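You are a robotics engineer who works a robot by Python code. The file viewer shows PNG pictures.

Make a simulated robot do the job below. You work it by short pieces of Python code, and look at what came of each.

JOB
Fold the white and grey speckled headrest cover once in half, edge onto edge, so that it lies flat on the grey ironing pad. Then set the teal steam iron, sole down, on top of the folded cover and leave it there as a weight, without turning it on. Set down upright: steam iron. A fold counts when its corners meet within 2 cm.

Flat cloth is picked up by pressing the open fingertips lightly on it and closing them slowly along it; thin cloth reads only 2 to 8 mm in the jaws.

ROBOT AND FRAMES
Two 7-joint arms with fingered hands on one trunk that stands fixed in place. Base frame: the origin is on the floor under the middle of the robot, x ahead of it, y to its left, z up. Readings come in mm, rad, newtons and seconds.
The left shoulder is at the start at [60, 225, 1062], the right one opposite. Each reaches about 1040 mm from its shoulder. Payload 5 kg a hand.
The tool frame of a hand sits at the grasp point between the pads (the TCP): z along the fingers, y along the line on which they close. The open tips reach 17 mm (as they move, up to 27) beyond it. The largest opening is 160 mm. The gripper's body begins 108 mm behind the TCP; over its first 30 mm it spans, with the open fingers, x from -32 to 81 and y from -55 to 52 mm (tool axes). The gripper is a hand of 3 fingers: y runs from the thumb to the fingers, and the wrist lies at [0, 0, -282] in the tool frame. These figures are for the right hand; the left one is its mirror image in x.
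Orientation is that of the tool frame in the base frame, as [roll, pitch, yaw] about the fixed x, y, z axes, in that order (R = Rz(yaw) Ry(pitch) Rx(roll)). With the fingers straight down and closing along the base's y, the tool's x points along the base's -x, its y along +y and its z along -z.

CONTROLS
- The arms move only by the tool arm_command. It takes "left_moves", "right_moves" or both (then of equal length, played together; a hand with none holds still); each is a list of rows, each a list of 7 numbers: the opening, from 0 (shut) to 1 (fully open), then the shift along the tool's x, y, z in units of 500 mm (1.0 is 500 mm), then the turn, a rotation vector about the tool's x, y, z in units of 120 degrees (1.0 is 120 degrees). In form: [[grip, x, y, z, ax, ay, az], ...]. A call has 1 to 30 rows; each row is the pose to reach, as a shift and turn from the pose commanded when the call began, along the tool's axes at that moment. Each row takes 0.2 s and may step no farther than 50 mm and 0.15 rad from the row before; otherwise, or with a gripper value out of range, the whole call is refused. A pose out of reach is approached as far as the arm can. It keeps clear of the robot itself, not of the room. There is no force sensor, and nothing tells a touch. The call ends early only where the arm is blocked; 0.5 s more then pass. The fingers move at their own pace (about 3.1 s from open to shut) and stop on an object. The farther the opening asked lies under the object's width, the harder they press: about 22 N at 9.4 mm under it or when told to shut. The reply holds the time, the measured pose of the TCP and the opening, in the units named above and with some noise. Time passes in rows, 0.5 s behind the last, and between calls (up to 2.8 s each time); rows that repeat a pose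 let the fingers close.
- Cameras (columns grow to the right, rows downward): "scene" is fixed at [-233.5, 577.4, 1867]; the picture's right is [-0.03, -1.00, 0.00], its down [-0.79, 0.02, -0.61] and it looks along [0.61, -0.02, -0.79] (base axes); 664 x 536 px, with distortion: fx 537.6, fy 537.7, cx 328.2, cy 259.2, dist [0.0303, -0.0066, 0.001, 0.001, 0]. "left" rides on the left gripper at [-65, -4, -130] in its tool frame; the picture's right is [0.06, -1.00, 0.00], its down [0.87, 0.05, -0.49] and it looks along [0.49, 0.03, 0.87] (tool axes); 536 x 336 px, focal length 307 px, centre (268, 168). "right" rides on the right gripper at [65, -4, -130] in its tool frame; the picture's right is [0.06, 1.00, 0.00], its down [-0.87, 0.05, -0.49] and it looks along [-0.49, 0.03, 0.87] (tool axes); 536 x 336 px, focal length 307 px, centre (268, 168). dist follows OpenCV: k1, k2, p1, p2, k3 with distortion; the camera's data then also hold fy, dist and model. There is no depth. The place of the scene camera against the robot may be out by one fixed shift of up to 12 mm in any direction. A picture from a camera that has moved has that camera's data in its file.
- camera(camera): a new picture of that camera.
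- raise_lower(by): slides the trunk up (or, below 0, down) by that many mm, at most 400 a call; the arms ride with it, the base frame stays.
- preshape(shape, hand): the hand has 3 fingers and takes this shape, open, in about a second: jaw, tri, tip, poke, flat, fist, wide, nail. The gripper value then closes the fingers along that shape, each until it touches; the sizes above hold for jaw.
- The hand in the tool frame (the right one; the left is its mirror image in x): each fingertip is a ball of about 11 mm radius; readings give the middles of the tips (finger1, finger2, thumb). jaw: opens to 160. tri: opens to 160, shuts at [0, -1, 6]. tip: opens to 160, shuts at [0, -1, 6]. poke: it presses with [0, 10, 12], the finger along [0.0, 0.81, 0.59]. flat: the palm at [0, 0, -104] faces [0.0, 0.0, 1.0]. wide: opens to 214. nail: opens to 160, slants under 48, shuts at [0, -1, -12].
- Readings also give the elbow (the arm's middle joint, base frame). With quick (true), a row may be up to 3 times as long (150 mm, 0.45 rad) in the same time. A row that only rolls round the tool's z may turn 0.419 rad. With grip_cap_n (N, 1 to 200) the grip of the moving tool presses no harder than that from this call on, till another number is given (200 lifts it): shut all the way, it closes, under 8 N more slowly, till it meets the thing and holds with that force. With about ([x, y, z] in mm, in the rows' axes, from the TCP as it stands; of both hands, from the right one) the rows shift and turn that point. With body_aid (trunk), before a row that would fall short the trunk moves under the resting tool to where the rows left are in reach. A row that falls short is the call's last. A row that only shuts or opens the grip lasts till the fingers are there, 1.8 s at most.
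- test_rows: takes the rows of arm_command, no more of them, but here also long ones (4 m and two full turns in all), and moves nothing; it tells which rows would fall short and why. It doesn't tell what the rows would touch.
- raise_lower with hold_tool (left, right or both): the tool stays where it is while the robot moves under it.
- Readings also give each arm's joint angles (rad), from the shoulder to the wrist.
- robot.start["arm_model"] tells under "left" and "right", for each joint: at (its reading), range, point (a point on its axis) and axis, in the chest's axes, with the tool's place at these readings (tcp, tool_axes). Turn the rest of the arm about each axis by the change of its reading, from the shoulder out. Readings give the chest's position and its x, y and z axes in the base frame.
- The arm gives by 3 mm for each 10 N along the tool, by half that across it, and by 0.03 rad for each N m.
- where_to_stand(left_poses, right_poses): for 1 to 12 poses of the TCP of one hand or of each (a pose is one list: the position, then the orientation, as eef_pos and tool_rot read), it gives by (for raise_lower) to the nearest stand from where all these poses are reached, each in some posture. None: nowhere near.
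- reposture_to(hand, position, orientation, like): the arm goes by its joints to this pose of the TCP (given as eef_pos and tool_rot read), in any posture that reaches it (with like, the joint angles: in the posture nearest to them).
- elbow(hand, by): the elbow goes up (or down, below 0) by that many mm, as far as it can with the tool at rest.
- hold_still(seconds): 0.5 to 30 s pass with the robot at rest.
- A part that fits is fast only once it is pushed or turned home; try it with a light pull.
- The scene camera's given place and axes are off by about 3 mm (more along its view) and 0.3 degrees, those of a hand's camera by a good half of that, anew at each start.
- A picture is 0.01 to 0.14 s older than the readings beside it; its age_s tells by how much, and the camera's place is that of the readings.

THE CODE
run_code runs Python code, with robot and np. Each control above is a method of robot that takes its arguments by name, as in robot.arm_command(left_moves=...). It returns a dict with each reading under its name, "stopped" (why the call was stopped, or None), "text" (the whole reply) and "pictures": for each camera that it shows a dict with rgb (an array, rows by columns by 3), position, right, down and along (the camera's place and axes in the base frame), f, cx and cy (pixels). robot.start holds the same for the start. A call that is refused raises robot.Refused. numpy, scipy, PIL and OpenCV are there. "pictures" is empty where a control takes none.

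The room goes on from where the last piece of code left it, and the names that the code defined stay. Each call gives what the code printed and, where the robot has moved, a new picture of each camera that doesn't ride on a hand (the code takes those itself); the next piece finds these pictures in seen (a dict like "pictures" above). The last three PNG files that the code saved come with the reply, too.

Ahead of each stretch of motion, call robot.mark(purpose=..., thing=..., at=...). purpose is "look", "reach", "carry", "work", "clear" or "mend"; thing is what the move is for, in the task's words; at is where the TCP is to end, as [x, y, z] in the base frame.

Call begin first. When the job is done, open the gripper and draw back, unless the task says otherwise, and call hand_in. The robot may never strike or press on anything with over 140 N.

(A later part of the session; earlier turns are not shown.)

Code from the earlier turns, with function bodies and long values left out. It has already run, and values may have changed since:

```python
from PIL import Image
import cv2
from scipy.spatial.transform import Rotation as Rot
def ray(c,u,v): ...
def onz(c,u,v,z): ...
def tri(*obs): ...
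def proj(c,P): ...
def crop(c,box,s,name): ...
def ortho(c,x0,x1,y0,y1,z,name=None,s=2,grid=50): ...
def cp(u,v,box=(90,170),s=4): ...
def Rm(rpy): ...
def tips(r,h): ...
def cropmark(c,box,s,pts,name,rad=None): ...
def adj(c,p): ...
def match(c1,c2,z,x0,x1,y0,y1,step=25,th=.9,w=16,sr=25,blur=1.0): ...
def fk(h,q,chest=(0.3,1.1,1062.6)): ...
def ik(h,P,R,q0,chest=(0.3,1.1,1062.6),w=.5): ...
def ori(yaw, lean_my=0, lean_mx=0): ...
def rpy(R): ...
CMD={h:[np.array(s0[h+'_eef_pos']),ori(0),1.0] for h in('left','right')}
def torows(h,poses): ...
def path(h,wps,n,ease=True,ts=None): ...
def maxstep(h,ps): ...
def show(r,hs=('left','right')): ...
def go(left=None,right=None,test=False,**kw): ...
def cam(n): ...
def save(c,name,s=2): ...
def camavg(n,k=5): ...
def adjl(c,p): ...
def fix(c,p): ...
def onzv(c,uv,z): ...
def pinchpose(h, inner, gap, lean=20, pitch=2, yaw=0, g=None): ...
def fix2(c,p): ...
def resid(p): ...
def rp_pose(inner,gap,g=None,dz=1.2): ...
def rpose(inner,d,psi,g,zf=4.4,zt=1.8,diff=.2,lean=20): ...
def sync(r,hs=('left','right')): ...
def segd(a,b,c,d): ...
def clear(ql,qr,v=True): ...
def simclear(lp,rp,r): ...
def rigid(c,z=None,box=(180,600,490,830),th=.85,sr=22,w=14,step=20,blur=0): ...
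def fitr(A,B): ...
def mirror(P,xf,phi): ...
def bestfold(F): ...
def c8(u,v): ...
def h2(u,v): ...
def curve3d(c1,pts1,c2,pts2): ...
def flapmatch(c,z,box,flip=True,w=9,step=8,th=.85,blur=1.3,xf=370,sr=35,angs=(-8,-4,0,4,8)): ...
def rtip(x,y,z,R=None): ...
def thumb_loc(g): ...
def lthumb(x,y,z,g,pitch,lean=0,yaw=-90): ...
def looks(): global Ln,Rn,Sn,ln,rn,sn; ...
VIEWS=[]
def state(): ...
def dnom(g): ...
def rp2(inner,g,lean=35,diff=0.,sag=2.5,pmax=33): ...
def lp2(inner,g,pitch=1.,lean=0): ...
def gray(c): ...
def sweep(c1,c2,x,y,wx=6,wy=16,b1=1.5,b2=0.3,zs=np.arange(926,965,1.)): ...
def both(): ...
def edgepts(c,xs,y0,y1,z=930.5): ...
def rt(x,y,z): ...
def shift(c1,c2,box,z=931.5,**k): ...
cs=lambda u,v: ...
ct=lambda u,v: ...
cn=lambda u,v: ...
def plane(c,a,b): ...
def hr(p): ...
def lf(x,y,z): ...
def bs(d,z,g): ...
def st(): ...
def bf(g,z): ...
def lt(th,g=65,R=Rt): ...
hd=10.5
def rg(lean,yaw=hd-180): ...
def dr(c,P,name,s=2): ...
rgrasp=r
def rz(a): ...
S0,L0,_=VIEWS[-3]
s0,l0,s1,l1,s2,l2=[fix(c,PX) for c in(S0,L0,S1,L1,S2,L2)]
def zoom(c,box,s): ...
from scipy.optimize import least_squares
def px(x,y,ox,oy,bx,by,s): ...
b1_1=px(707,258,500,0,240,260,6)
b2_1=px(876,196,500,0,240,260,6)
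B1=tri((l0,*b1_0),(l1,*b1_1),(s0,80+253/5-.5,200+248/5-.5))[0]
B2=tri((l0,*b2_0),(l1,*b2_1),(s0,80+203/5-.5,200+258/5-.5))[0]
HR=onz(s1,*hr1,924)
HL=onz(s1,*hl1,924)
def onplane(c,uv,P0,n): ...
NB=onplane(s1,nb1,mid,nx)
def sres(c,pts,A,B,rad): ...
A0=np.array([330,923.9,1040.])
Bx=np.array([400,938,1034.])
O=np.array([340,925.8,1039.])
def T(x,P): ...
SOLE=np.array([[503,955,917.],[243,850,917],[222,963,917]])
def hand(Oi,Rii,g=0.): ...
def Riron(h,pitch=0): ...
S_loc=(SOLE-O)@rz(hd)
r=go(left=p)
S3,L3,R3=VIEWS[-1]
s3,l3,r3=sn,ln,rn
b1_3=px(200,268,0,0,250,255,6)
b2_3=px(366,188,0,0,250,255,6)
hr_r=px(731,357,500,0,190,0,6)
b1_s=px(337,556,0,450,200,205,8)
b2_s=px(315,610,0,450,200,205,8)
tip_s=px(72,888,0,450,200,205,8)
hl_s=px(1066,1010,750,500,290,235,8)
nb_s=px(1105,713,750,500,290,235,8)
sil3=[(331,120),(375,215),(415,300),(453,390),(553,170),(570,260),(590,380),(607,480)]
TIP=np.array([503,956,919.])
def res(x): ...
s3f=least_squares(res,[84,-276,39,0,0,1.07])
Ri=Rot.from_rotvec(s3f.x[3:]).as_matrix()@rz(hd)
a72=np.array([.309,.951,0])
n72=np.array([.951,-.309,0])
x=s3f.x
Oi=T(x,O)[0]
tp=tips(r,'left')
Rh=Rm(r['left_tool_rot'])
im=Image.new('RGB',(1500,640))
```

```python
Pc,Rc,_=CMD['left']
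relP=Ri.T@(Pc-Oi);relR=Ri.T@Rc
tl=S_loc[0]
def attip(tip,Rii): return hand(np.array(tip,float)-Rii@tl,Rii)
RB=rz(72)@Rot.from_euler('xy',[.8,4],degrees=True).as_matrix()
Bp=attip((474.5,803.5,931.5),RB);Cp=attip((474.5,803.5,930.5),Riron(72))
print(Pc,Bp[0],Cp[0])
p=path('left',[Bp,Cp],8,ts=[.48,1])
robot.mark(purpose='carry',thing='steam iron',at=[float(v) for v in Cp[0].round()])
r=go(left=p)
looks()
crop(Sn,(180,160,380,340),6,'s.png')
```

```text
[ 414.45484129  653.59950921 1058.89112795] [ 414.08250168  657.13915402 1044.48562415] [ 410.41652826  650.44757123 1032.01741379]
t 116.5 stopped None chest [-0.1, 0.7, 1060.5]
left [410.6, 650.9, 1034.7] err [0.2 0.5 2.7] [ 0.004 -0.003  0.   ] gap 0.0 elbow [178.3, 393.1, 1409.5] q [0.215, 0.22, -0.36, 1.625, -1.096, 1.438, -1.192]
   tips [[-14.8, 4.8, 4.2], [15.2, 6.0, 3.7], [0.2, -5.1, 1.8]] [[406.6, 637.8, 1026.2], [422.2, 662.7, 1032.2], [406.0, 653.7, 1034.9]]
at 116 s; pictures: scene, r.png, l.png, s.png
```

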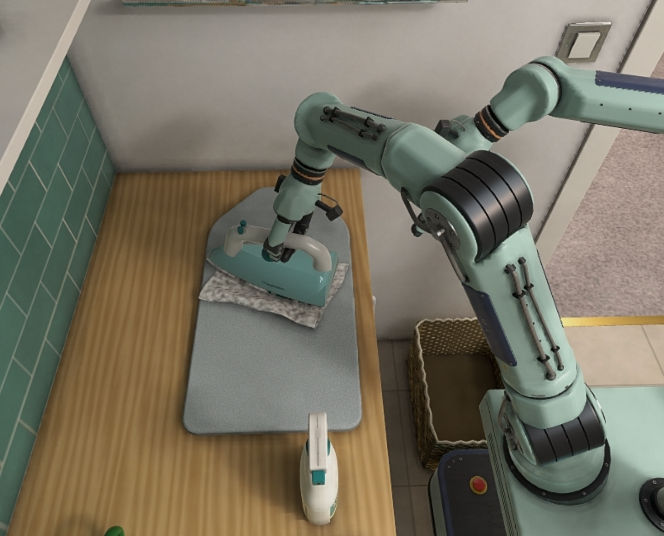

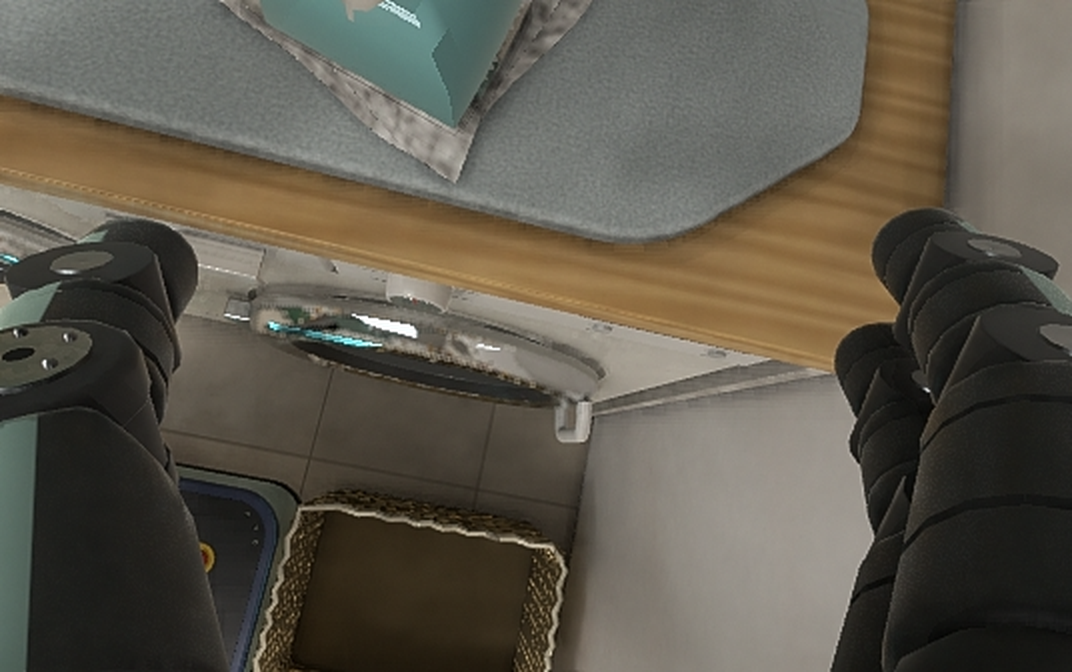

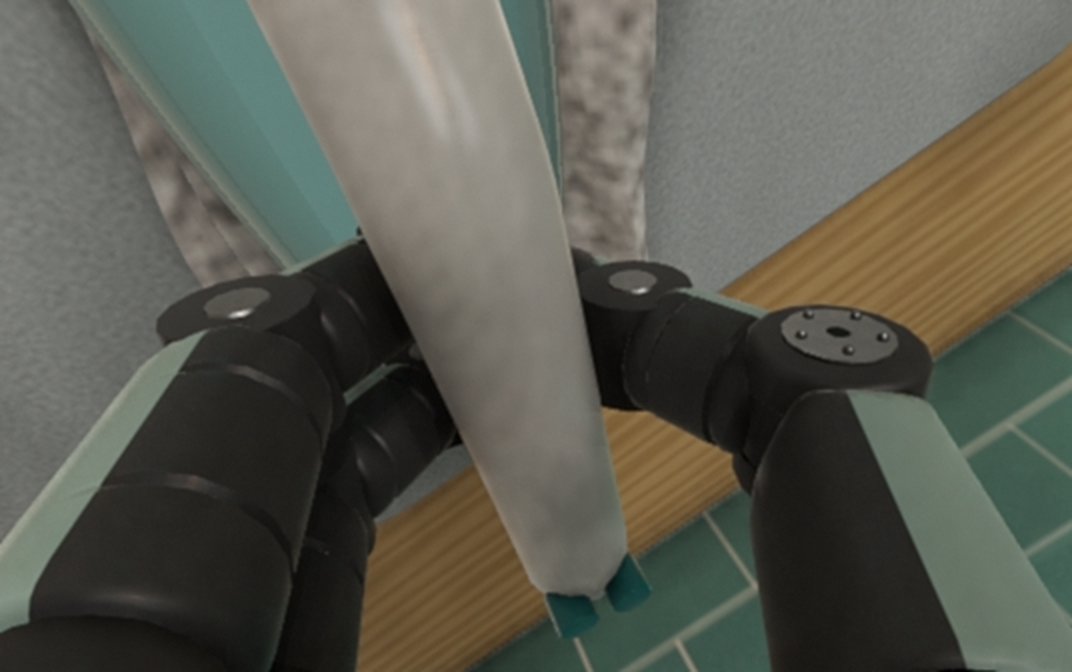

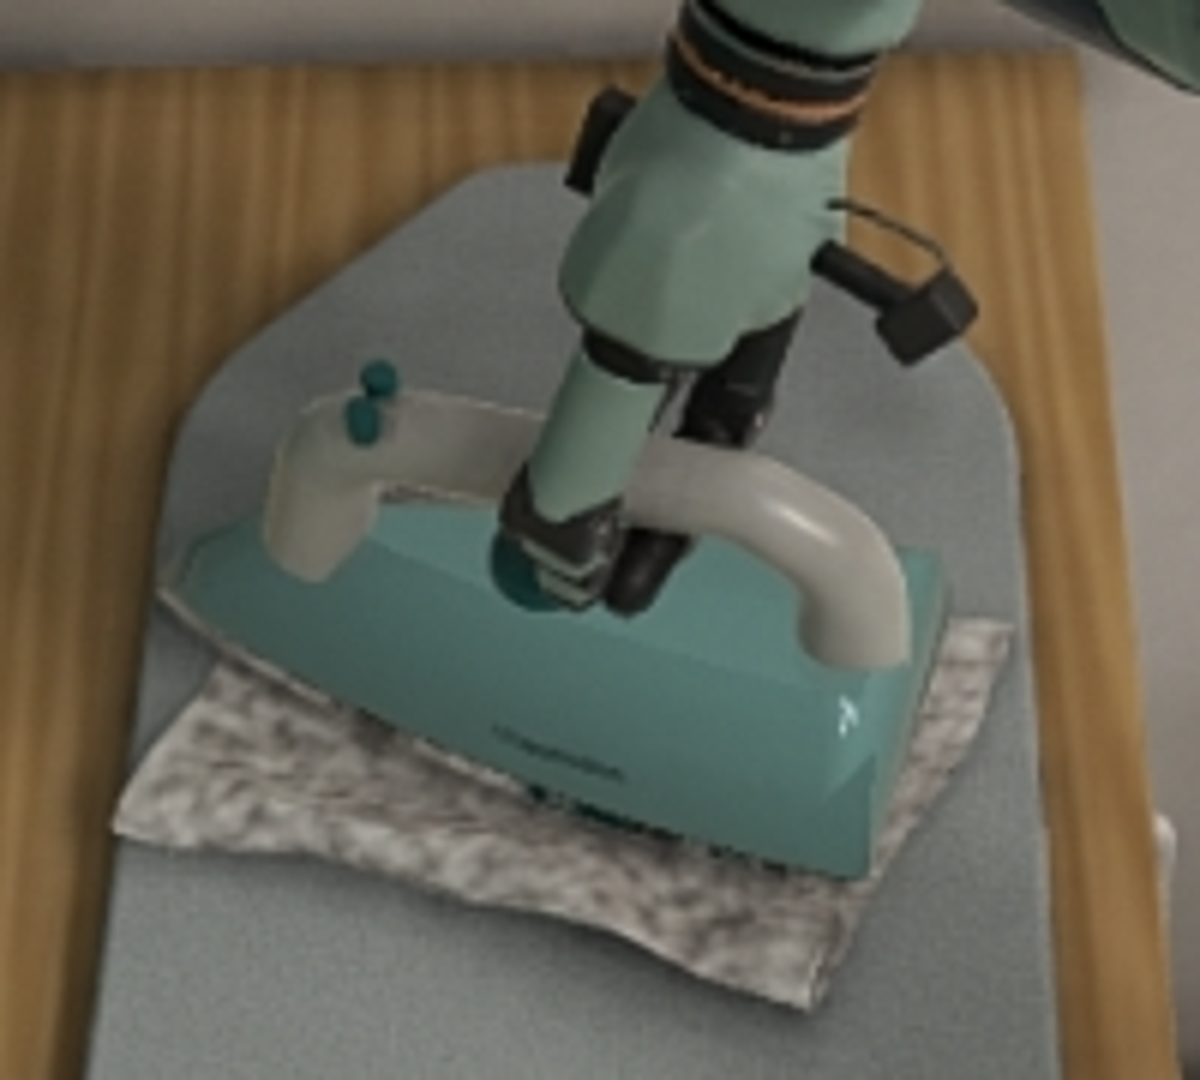

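```python
s4,l4,r4=sn,ln,rn
c6=lambda x,y:px(x,y,0,0,180,160,6)
c2=lambda x,y:px(x,y,0,0,0,0,2)
sil4=[(376,260),(425,360),(480,460),(563,200),(585,340),(612,460)]
def res(x):
    o=[]
    for P,uv in((B1,c2(577,626)),(B2,c2(632,597))): o+=list((proj(l4,T(x,P))[0]-uv-(proj(l1,P)[0]-(b1_1 if P is B1 else b2_1)))*.5)
    for P,uv,w in((B1,c6(381,376),1.5),(B2,c6(364,413),1.5),(HL,c6(868,878),2),(TIP,c6(160,595),.7)): o+=list((proj(s4,T(x,P))[0]-uv)*w)
    for P,uv in((HR,c2(454,127)),(HL,c2(263,24)),(NB,c2(351,18))): o+=list((proj(r4,T(x,P))[0]-uv)*.8)
    o+=list(sres(l4,sil4,T(x,A0)[0],T(x,Bx)[0],14.3))
    return np.array(o)
s4f=least_squares(res,[84,-276,15,0,0,1.07]);x=s4f.x;print(x[:3].round(1),s4f.fun.round(1))
Ri4=Rot.from_rotvec(x[3:]).as_matrix()@rz(hd);O4=T(x,O)[0]
print('iron rpy',Rot.from_matrix(Ri4).as_euler('xyz',degrees=True).round(1))
print(T(x,SOLE).round(1),O4)
print((T(x,SOLE)@a72).round(1),(T(x,SOLE)@n72).round(1))
tp=tips(r,'left');print('tips in iron frame',((tp-O4)@Ri4).round(1))
Rh=Rm(r['left_tool_rot']);print('handle point in tool',(Rh.T@(O4-np.array(r['left_eef_pos']))).round(1),'axes',(Ri4.T@Rh).round(2))
```

```text
[  84.2 -274.9   23.6] [ 1.2 -0.9  0.4 -0.3  0.3 -0.2  0.1  0.2  0.5  0.8  0.6 -0.7 -0.  -0.2  1.4 -0.9 -0.8 -0.8 -0.8 -0.3 -0.7  0.5 -0.3  0.5]
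iron rpy [ 0.1  0.  73.4]
[[472.2 809.3 940.5]
 [447.2 530.1 940.5]
 [337.  562.9 940.7]] [ 424.16576356  650.9210342  1062.5775301 ]
[915.6 642.3 639.4] [199.  261.5 146.6]
tips in iron frame [[-17.6  13.  -36.4]
 [ 10.8   5.2 -30.4]
 [ -2.5  18.2 -27.7]]
handle point in tool [ 12.1   1.7 -28.5] axes [[ 0.96 -0.14  0.26]
 [-0.22 -0.93  0.31]
 [ 0.2  -0.35 -0.92]]
at 116 s; pictures: none, as the robot has not moved
```

```python
def zscan(c1,c2,x,y,w=25,zs=np.arange(900,945,1.),b1=.6,b2=.6):
    g1=cv2.GaussianBlur(gray(c1),(0,0),b1);g2=cv2.GaussianBlur(gray(c2),(0,0),b2)
    X,Y=np.meshgrid(np.arange(-w,w+.1,.5),np.arange(-w,w+.1,.5),indexing='ij');o=[]
    for z in zs:
        P=np.stack([x+X.ravel(),y+Y.ravel(),np.full(X.size,z)],1);v=[]
        for c,g in((c1,g1),(c2,g2)):
            uv=proj(c,P).astype(np.float32);a=cv2.remap(g,uv[:,0].reshape(X.shape),uv[:,1].reshape(X.shape),cv2.INTER_LINEAR).astype(np.float32);a=a-cv2.GaussianBlur(a,(0,0),14);v.append(a.ravel()/(np.linalg.norm(a)+1e-6))
        o.append(v[0]@v[1])
    o=np.array(o);return zs[o.argmax()],round(float(o.max()),2)
print('counter',zscan(l1,s1,300,1020,b1=1.2,b2=.3),zscan(l4,l1,330,1020,w=20),zscan(l0,l1,310,1020),zscan(l4,s4,360,860,b1=1.2,b2=.3))
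print('cloth',zscan(r4,s4,415,535,w=10,b1=.8,b2=.3))
im=Image.new('RGB',(1500,1000))
im.paste(zoom(Rn,(100,0,300,100),7),(0,0));im.paste(zoom(Sn,(200,245,340,285),7),(0,710))
im.save('c.png')
```

```text
counter (np.float64(915.0), 0.65) (np.float64(944.0), 0.16) (np.float64(920.0), 0.8) (np.float64(924.0), 0.22)
cloth (np.float64(944.0), 0.61)
at 116 s; pictures: c.png
```

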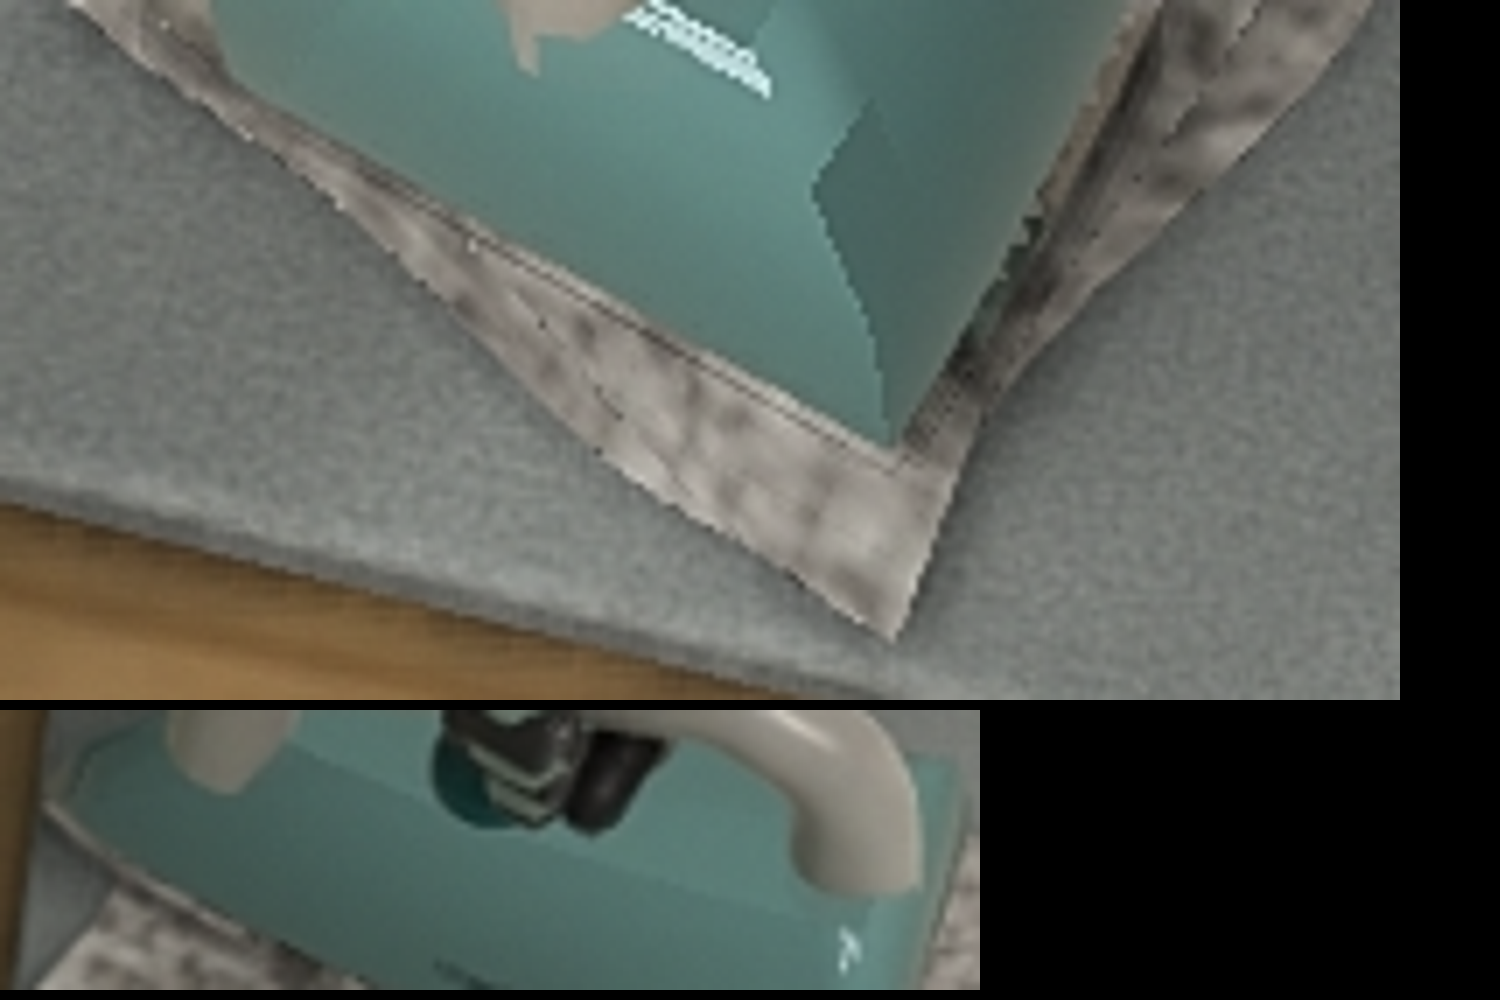

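```python
Pc,Rc,_=CMD['left'];zb=-Rc[:,2]
seq=[(6,2),(14,5),(23,8),(33,11),(43,14),(53,17),(63,22),(73,32),(83,47),(93,66),(103,88),(113,108),(123,124),(133,135),(143,140)]
p=[(Pc+zb*d,Rc,g/160) for g,d in seq]
p[-1]=(p[-1][0],Rc,1.)
go(left=p,test=True)
robot.mark(purpose='clear',thing='steam iron',at=[float(v) for v in p[-1][0].round()])
r=go(left=p)
looks()
crop(Sn,(180,160,380,340),6,'s.png')
```

```text
left [22.  0.]
every row is in reach
left fingertips at the last pose, as now bent (base frame): [[437.0, 590.0, 1152.0], [451.0, 616.0, 1158.0], [436.0, 606.0, 1161.0]]
t 120.0 stopped None chest [0.3, -0.4, 1061.2]
left [441.5, 603.1, 1160.8] err [-0.3 -0.7  0.6] [ 0.004 -0.003  0.   ] gap 77.4 elbow [172.4, 373.4, 1418.0] q [0.047, 0.195, -0.332, 1.363, -1.279, 1.902, -1.424]
   tips [[-15.1, 49.1, 5.7], [14.9, 49.9, 6.2], [-0.7, -51.0, 5.5]] [[474.6, 572.6, 1135.3], [489.6, 598.1, 1140.5], [396.7, 624.6, 1173.5]]
at 121 s; pictures: scene, r.png, l.png, s.png
```

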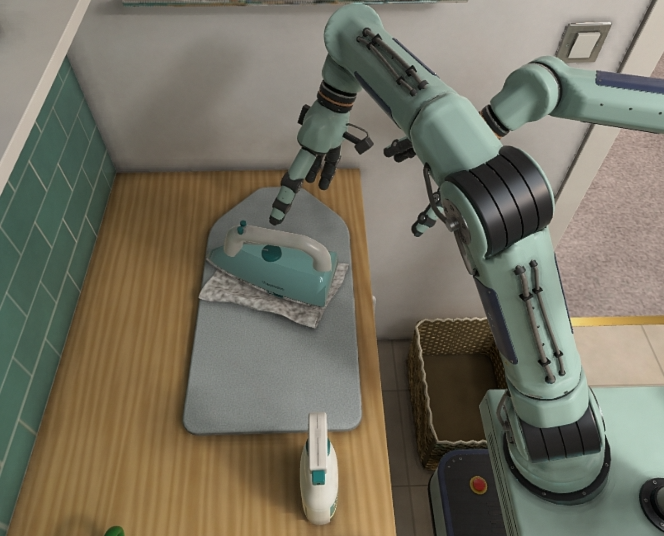

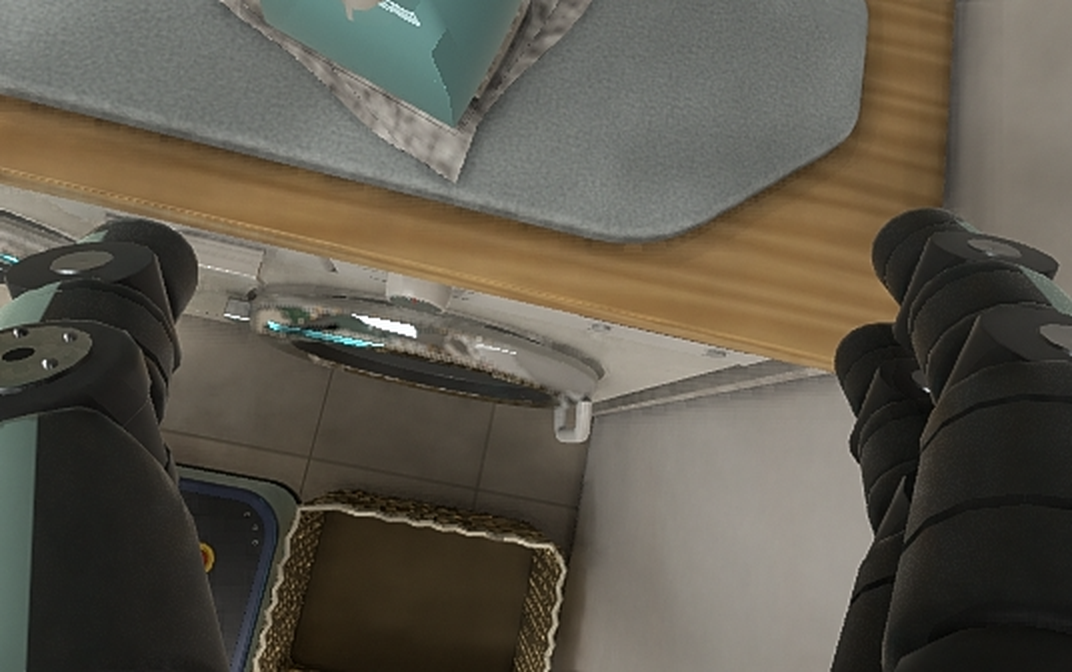

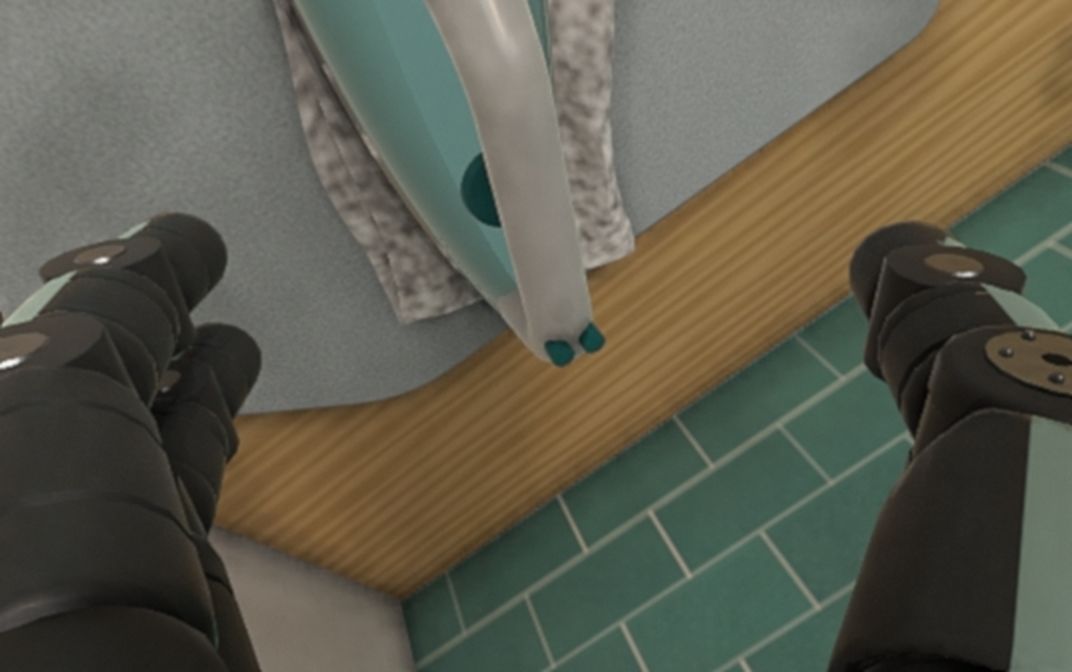

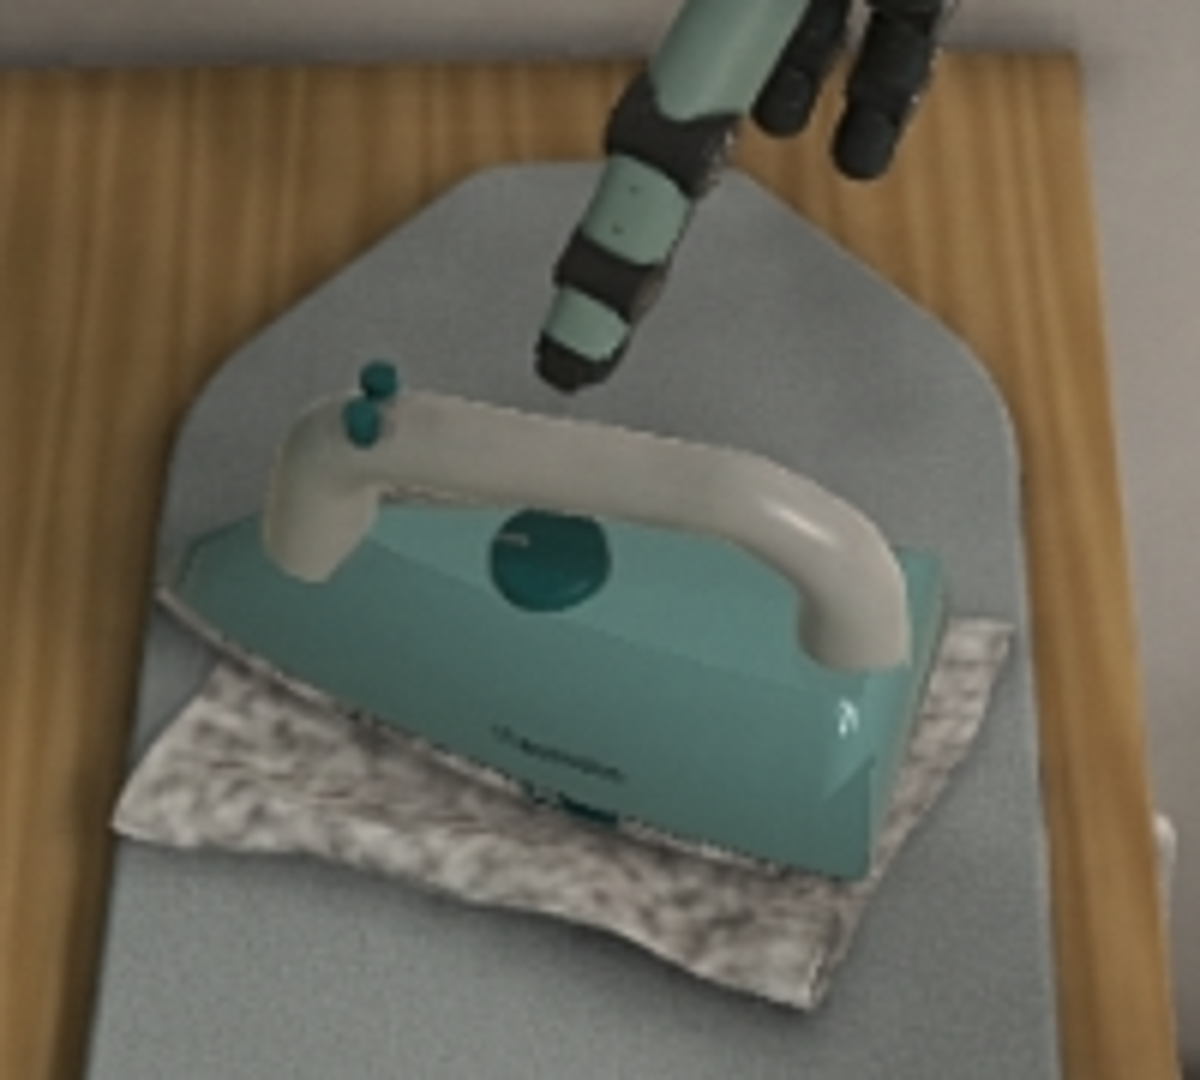

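```python
looks()
a=ortho(ln,470,570,700,800,932,None,6,20);b=ortho(rn,400,500,480,580,931,None,6,20)
Image.fromarray(np.hstack([a,b])).save('o.png')
S_start=robot.start['pictures']['scene']['rgb']
Image.fromarray(np.hstack([S_start,Sn['rgb']])).save('c.png')
crop(Sn,(250,232,295,272),16,'s.png')
d=np.abs(VIEWS[-1][2]['rgb'][:100,100:300].astype(float)-r4['rgb'][:100,100:300]).mean();print(d)
```

```text
2.1047333333333333
at 121 s; pictures: o.png, c.png, s.png
```

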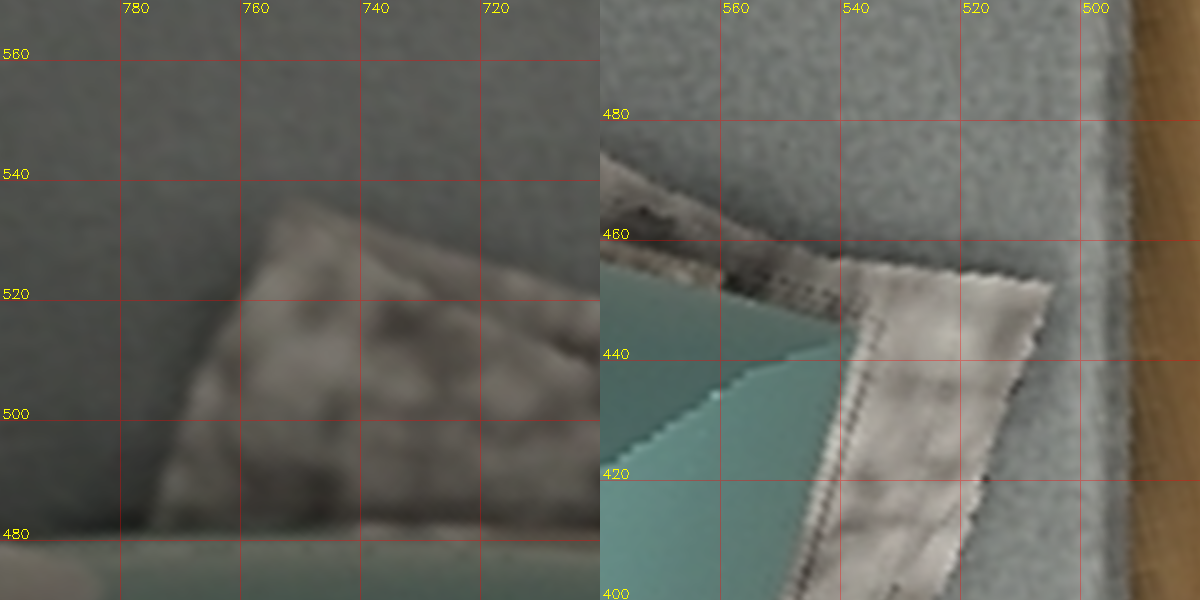

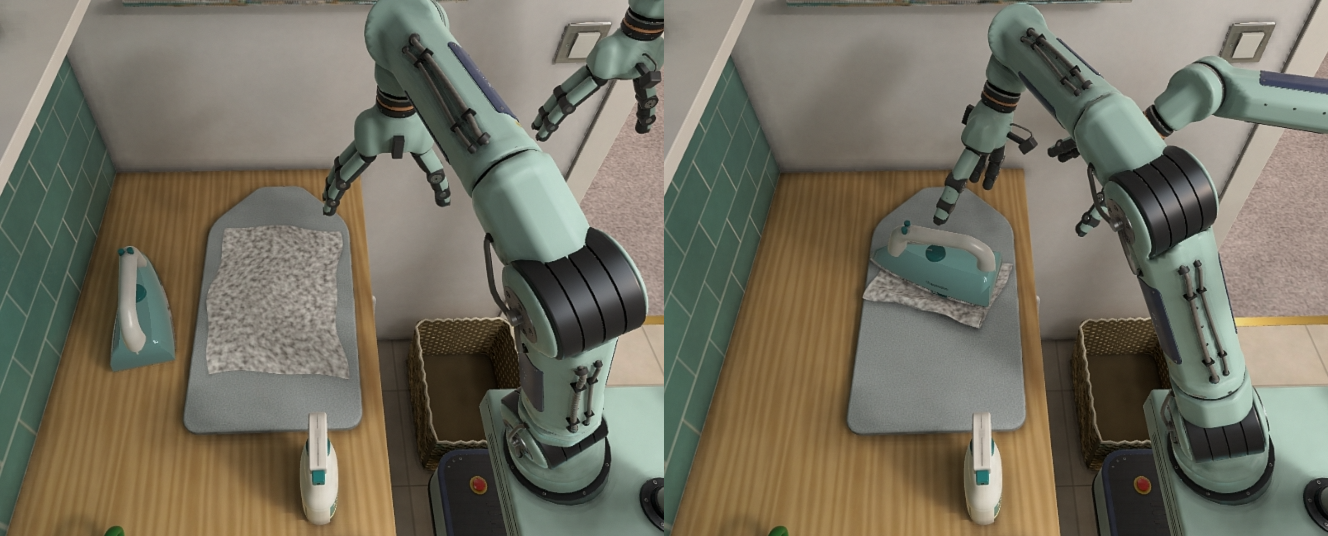

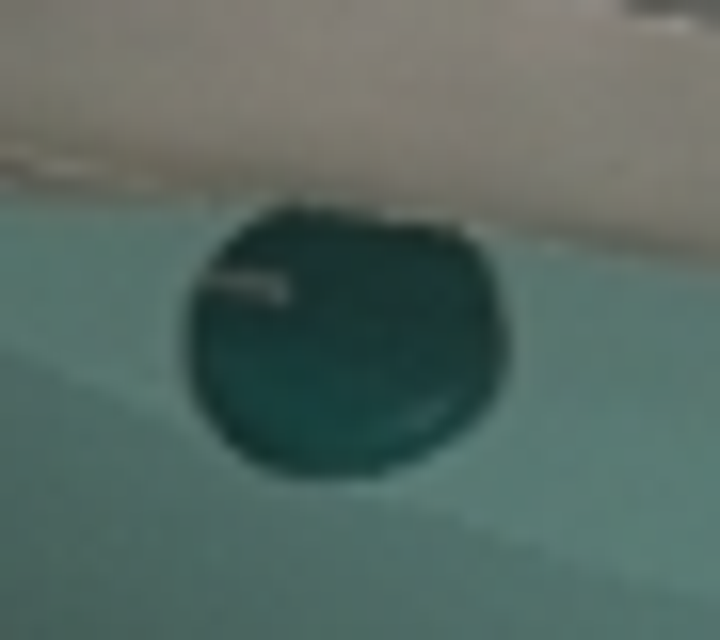

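Request:
hand_in()

```text
Handed in.
```

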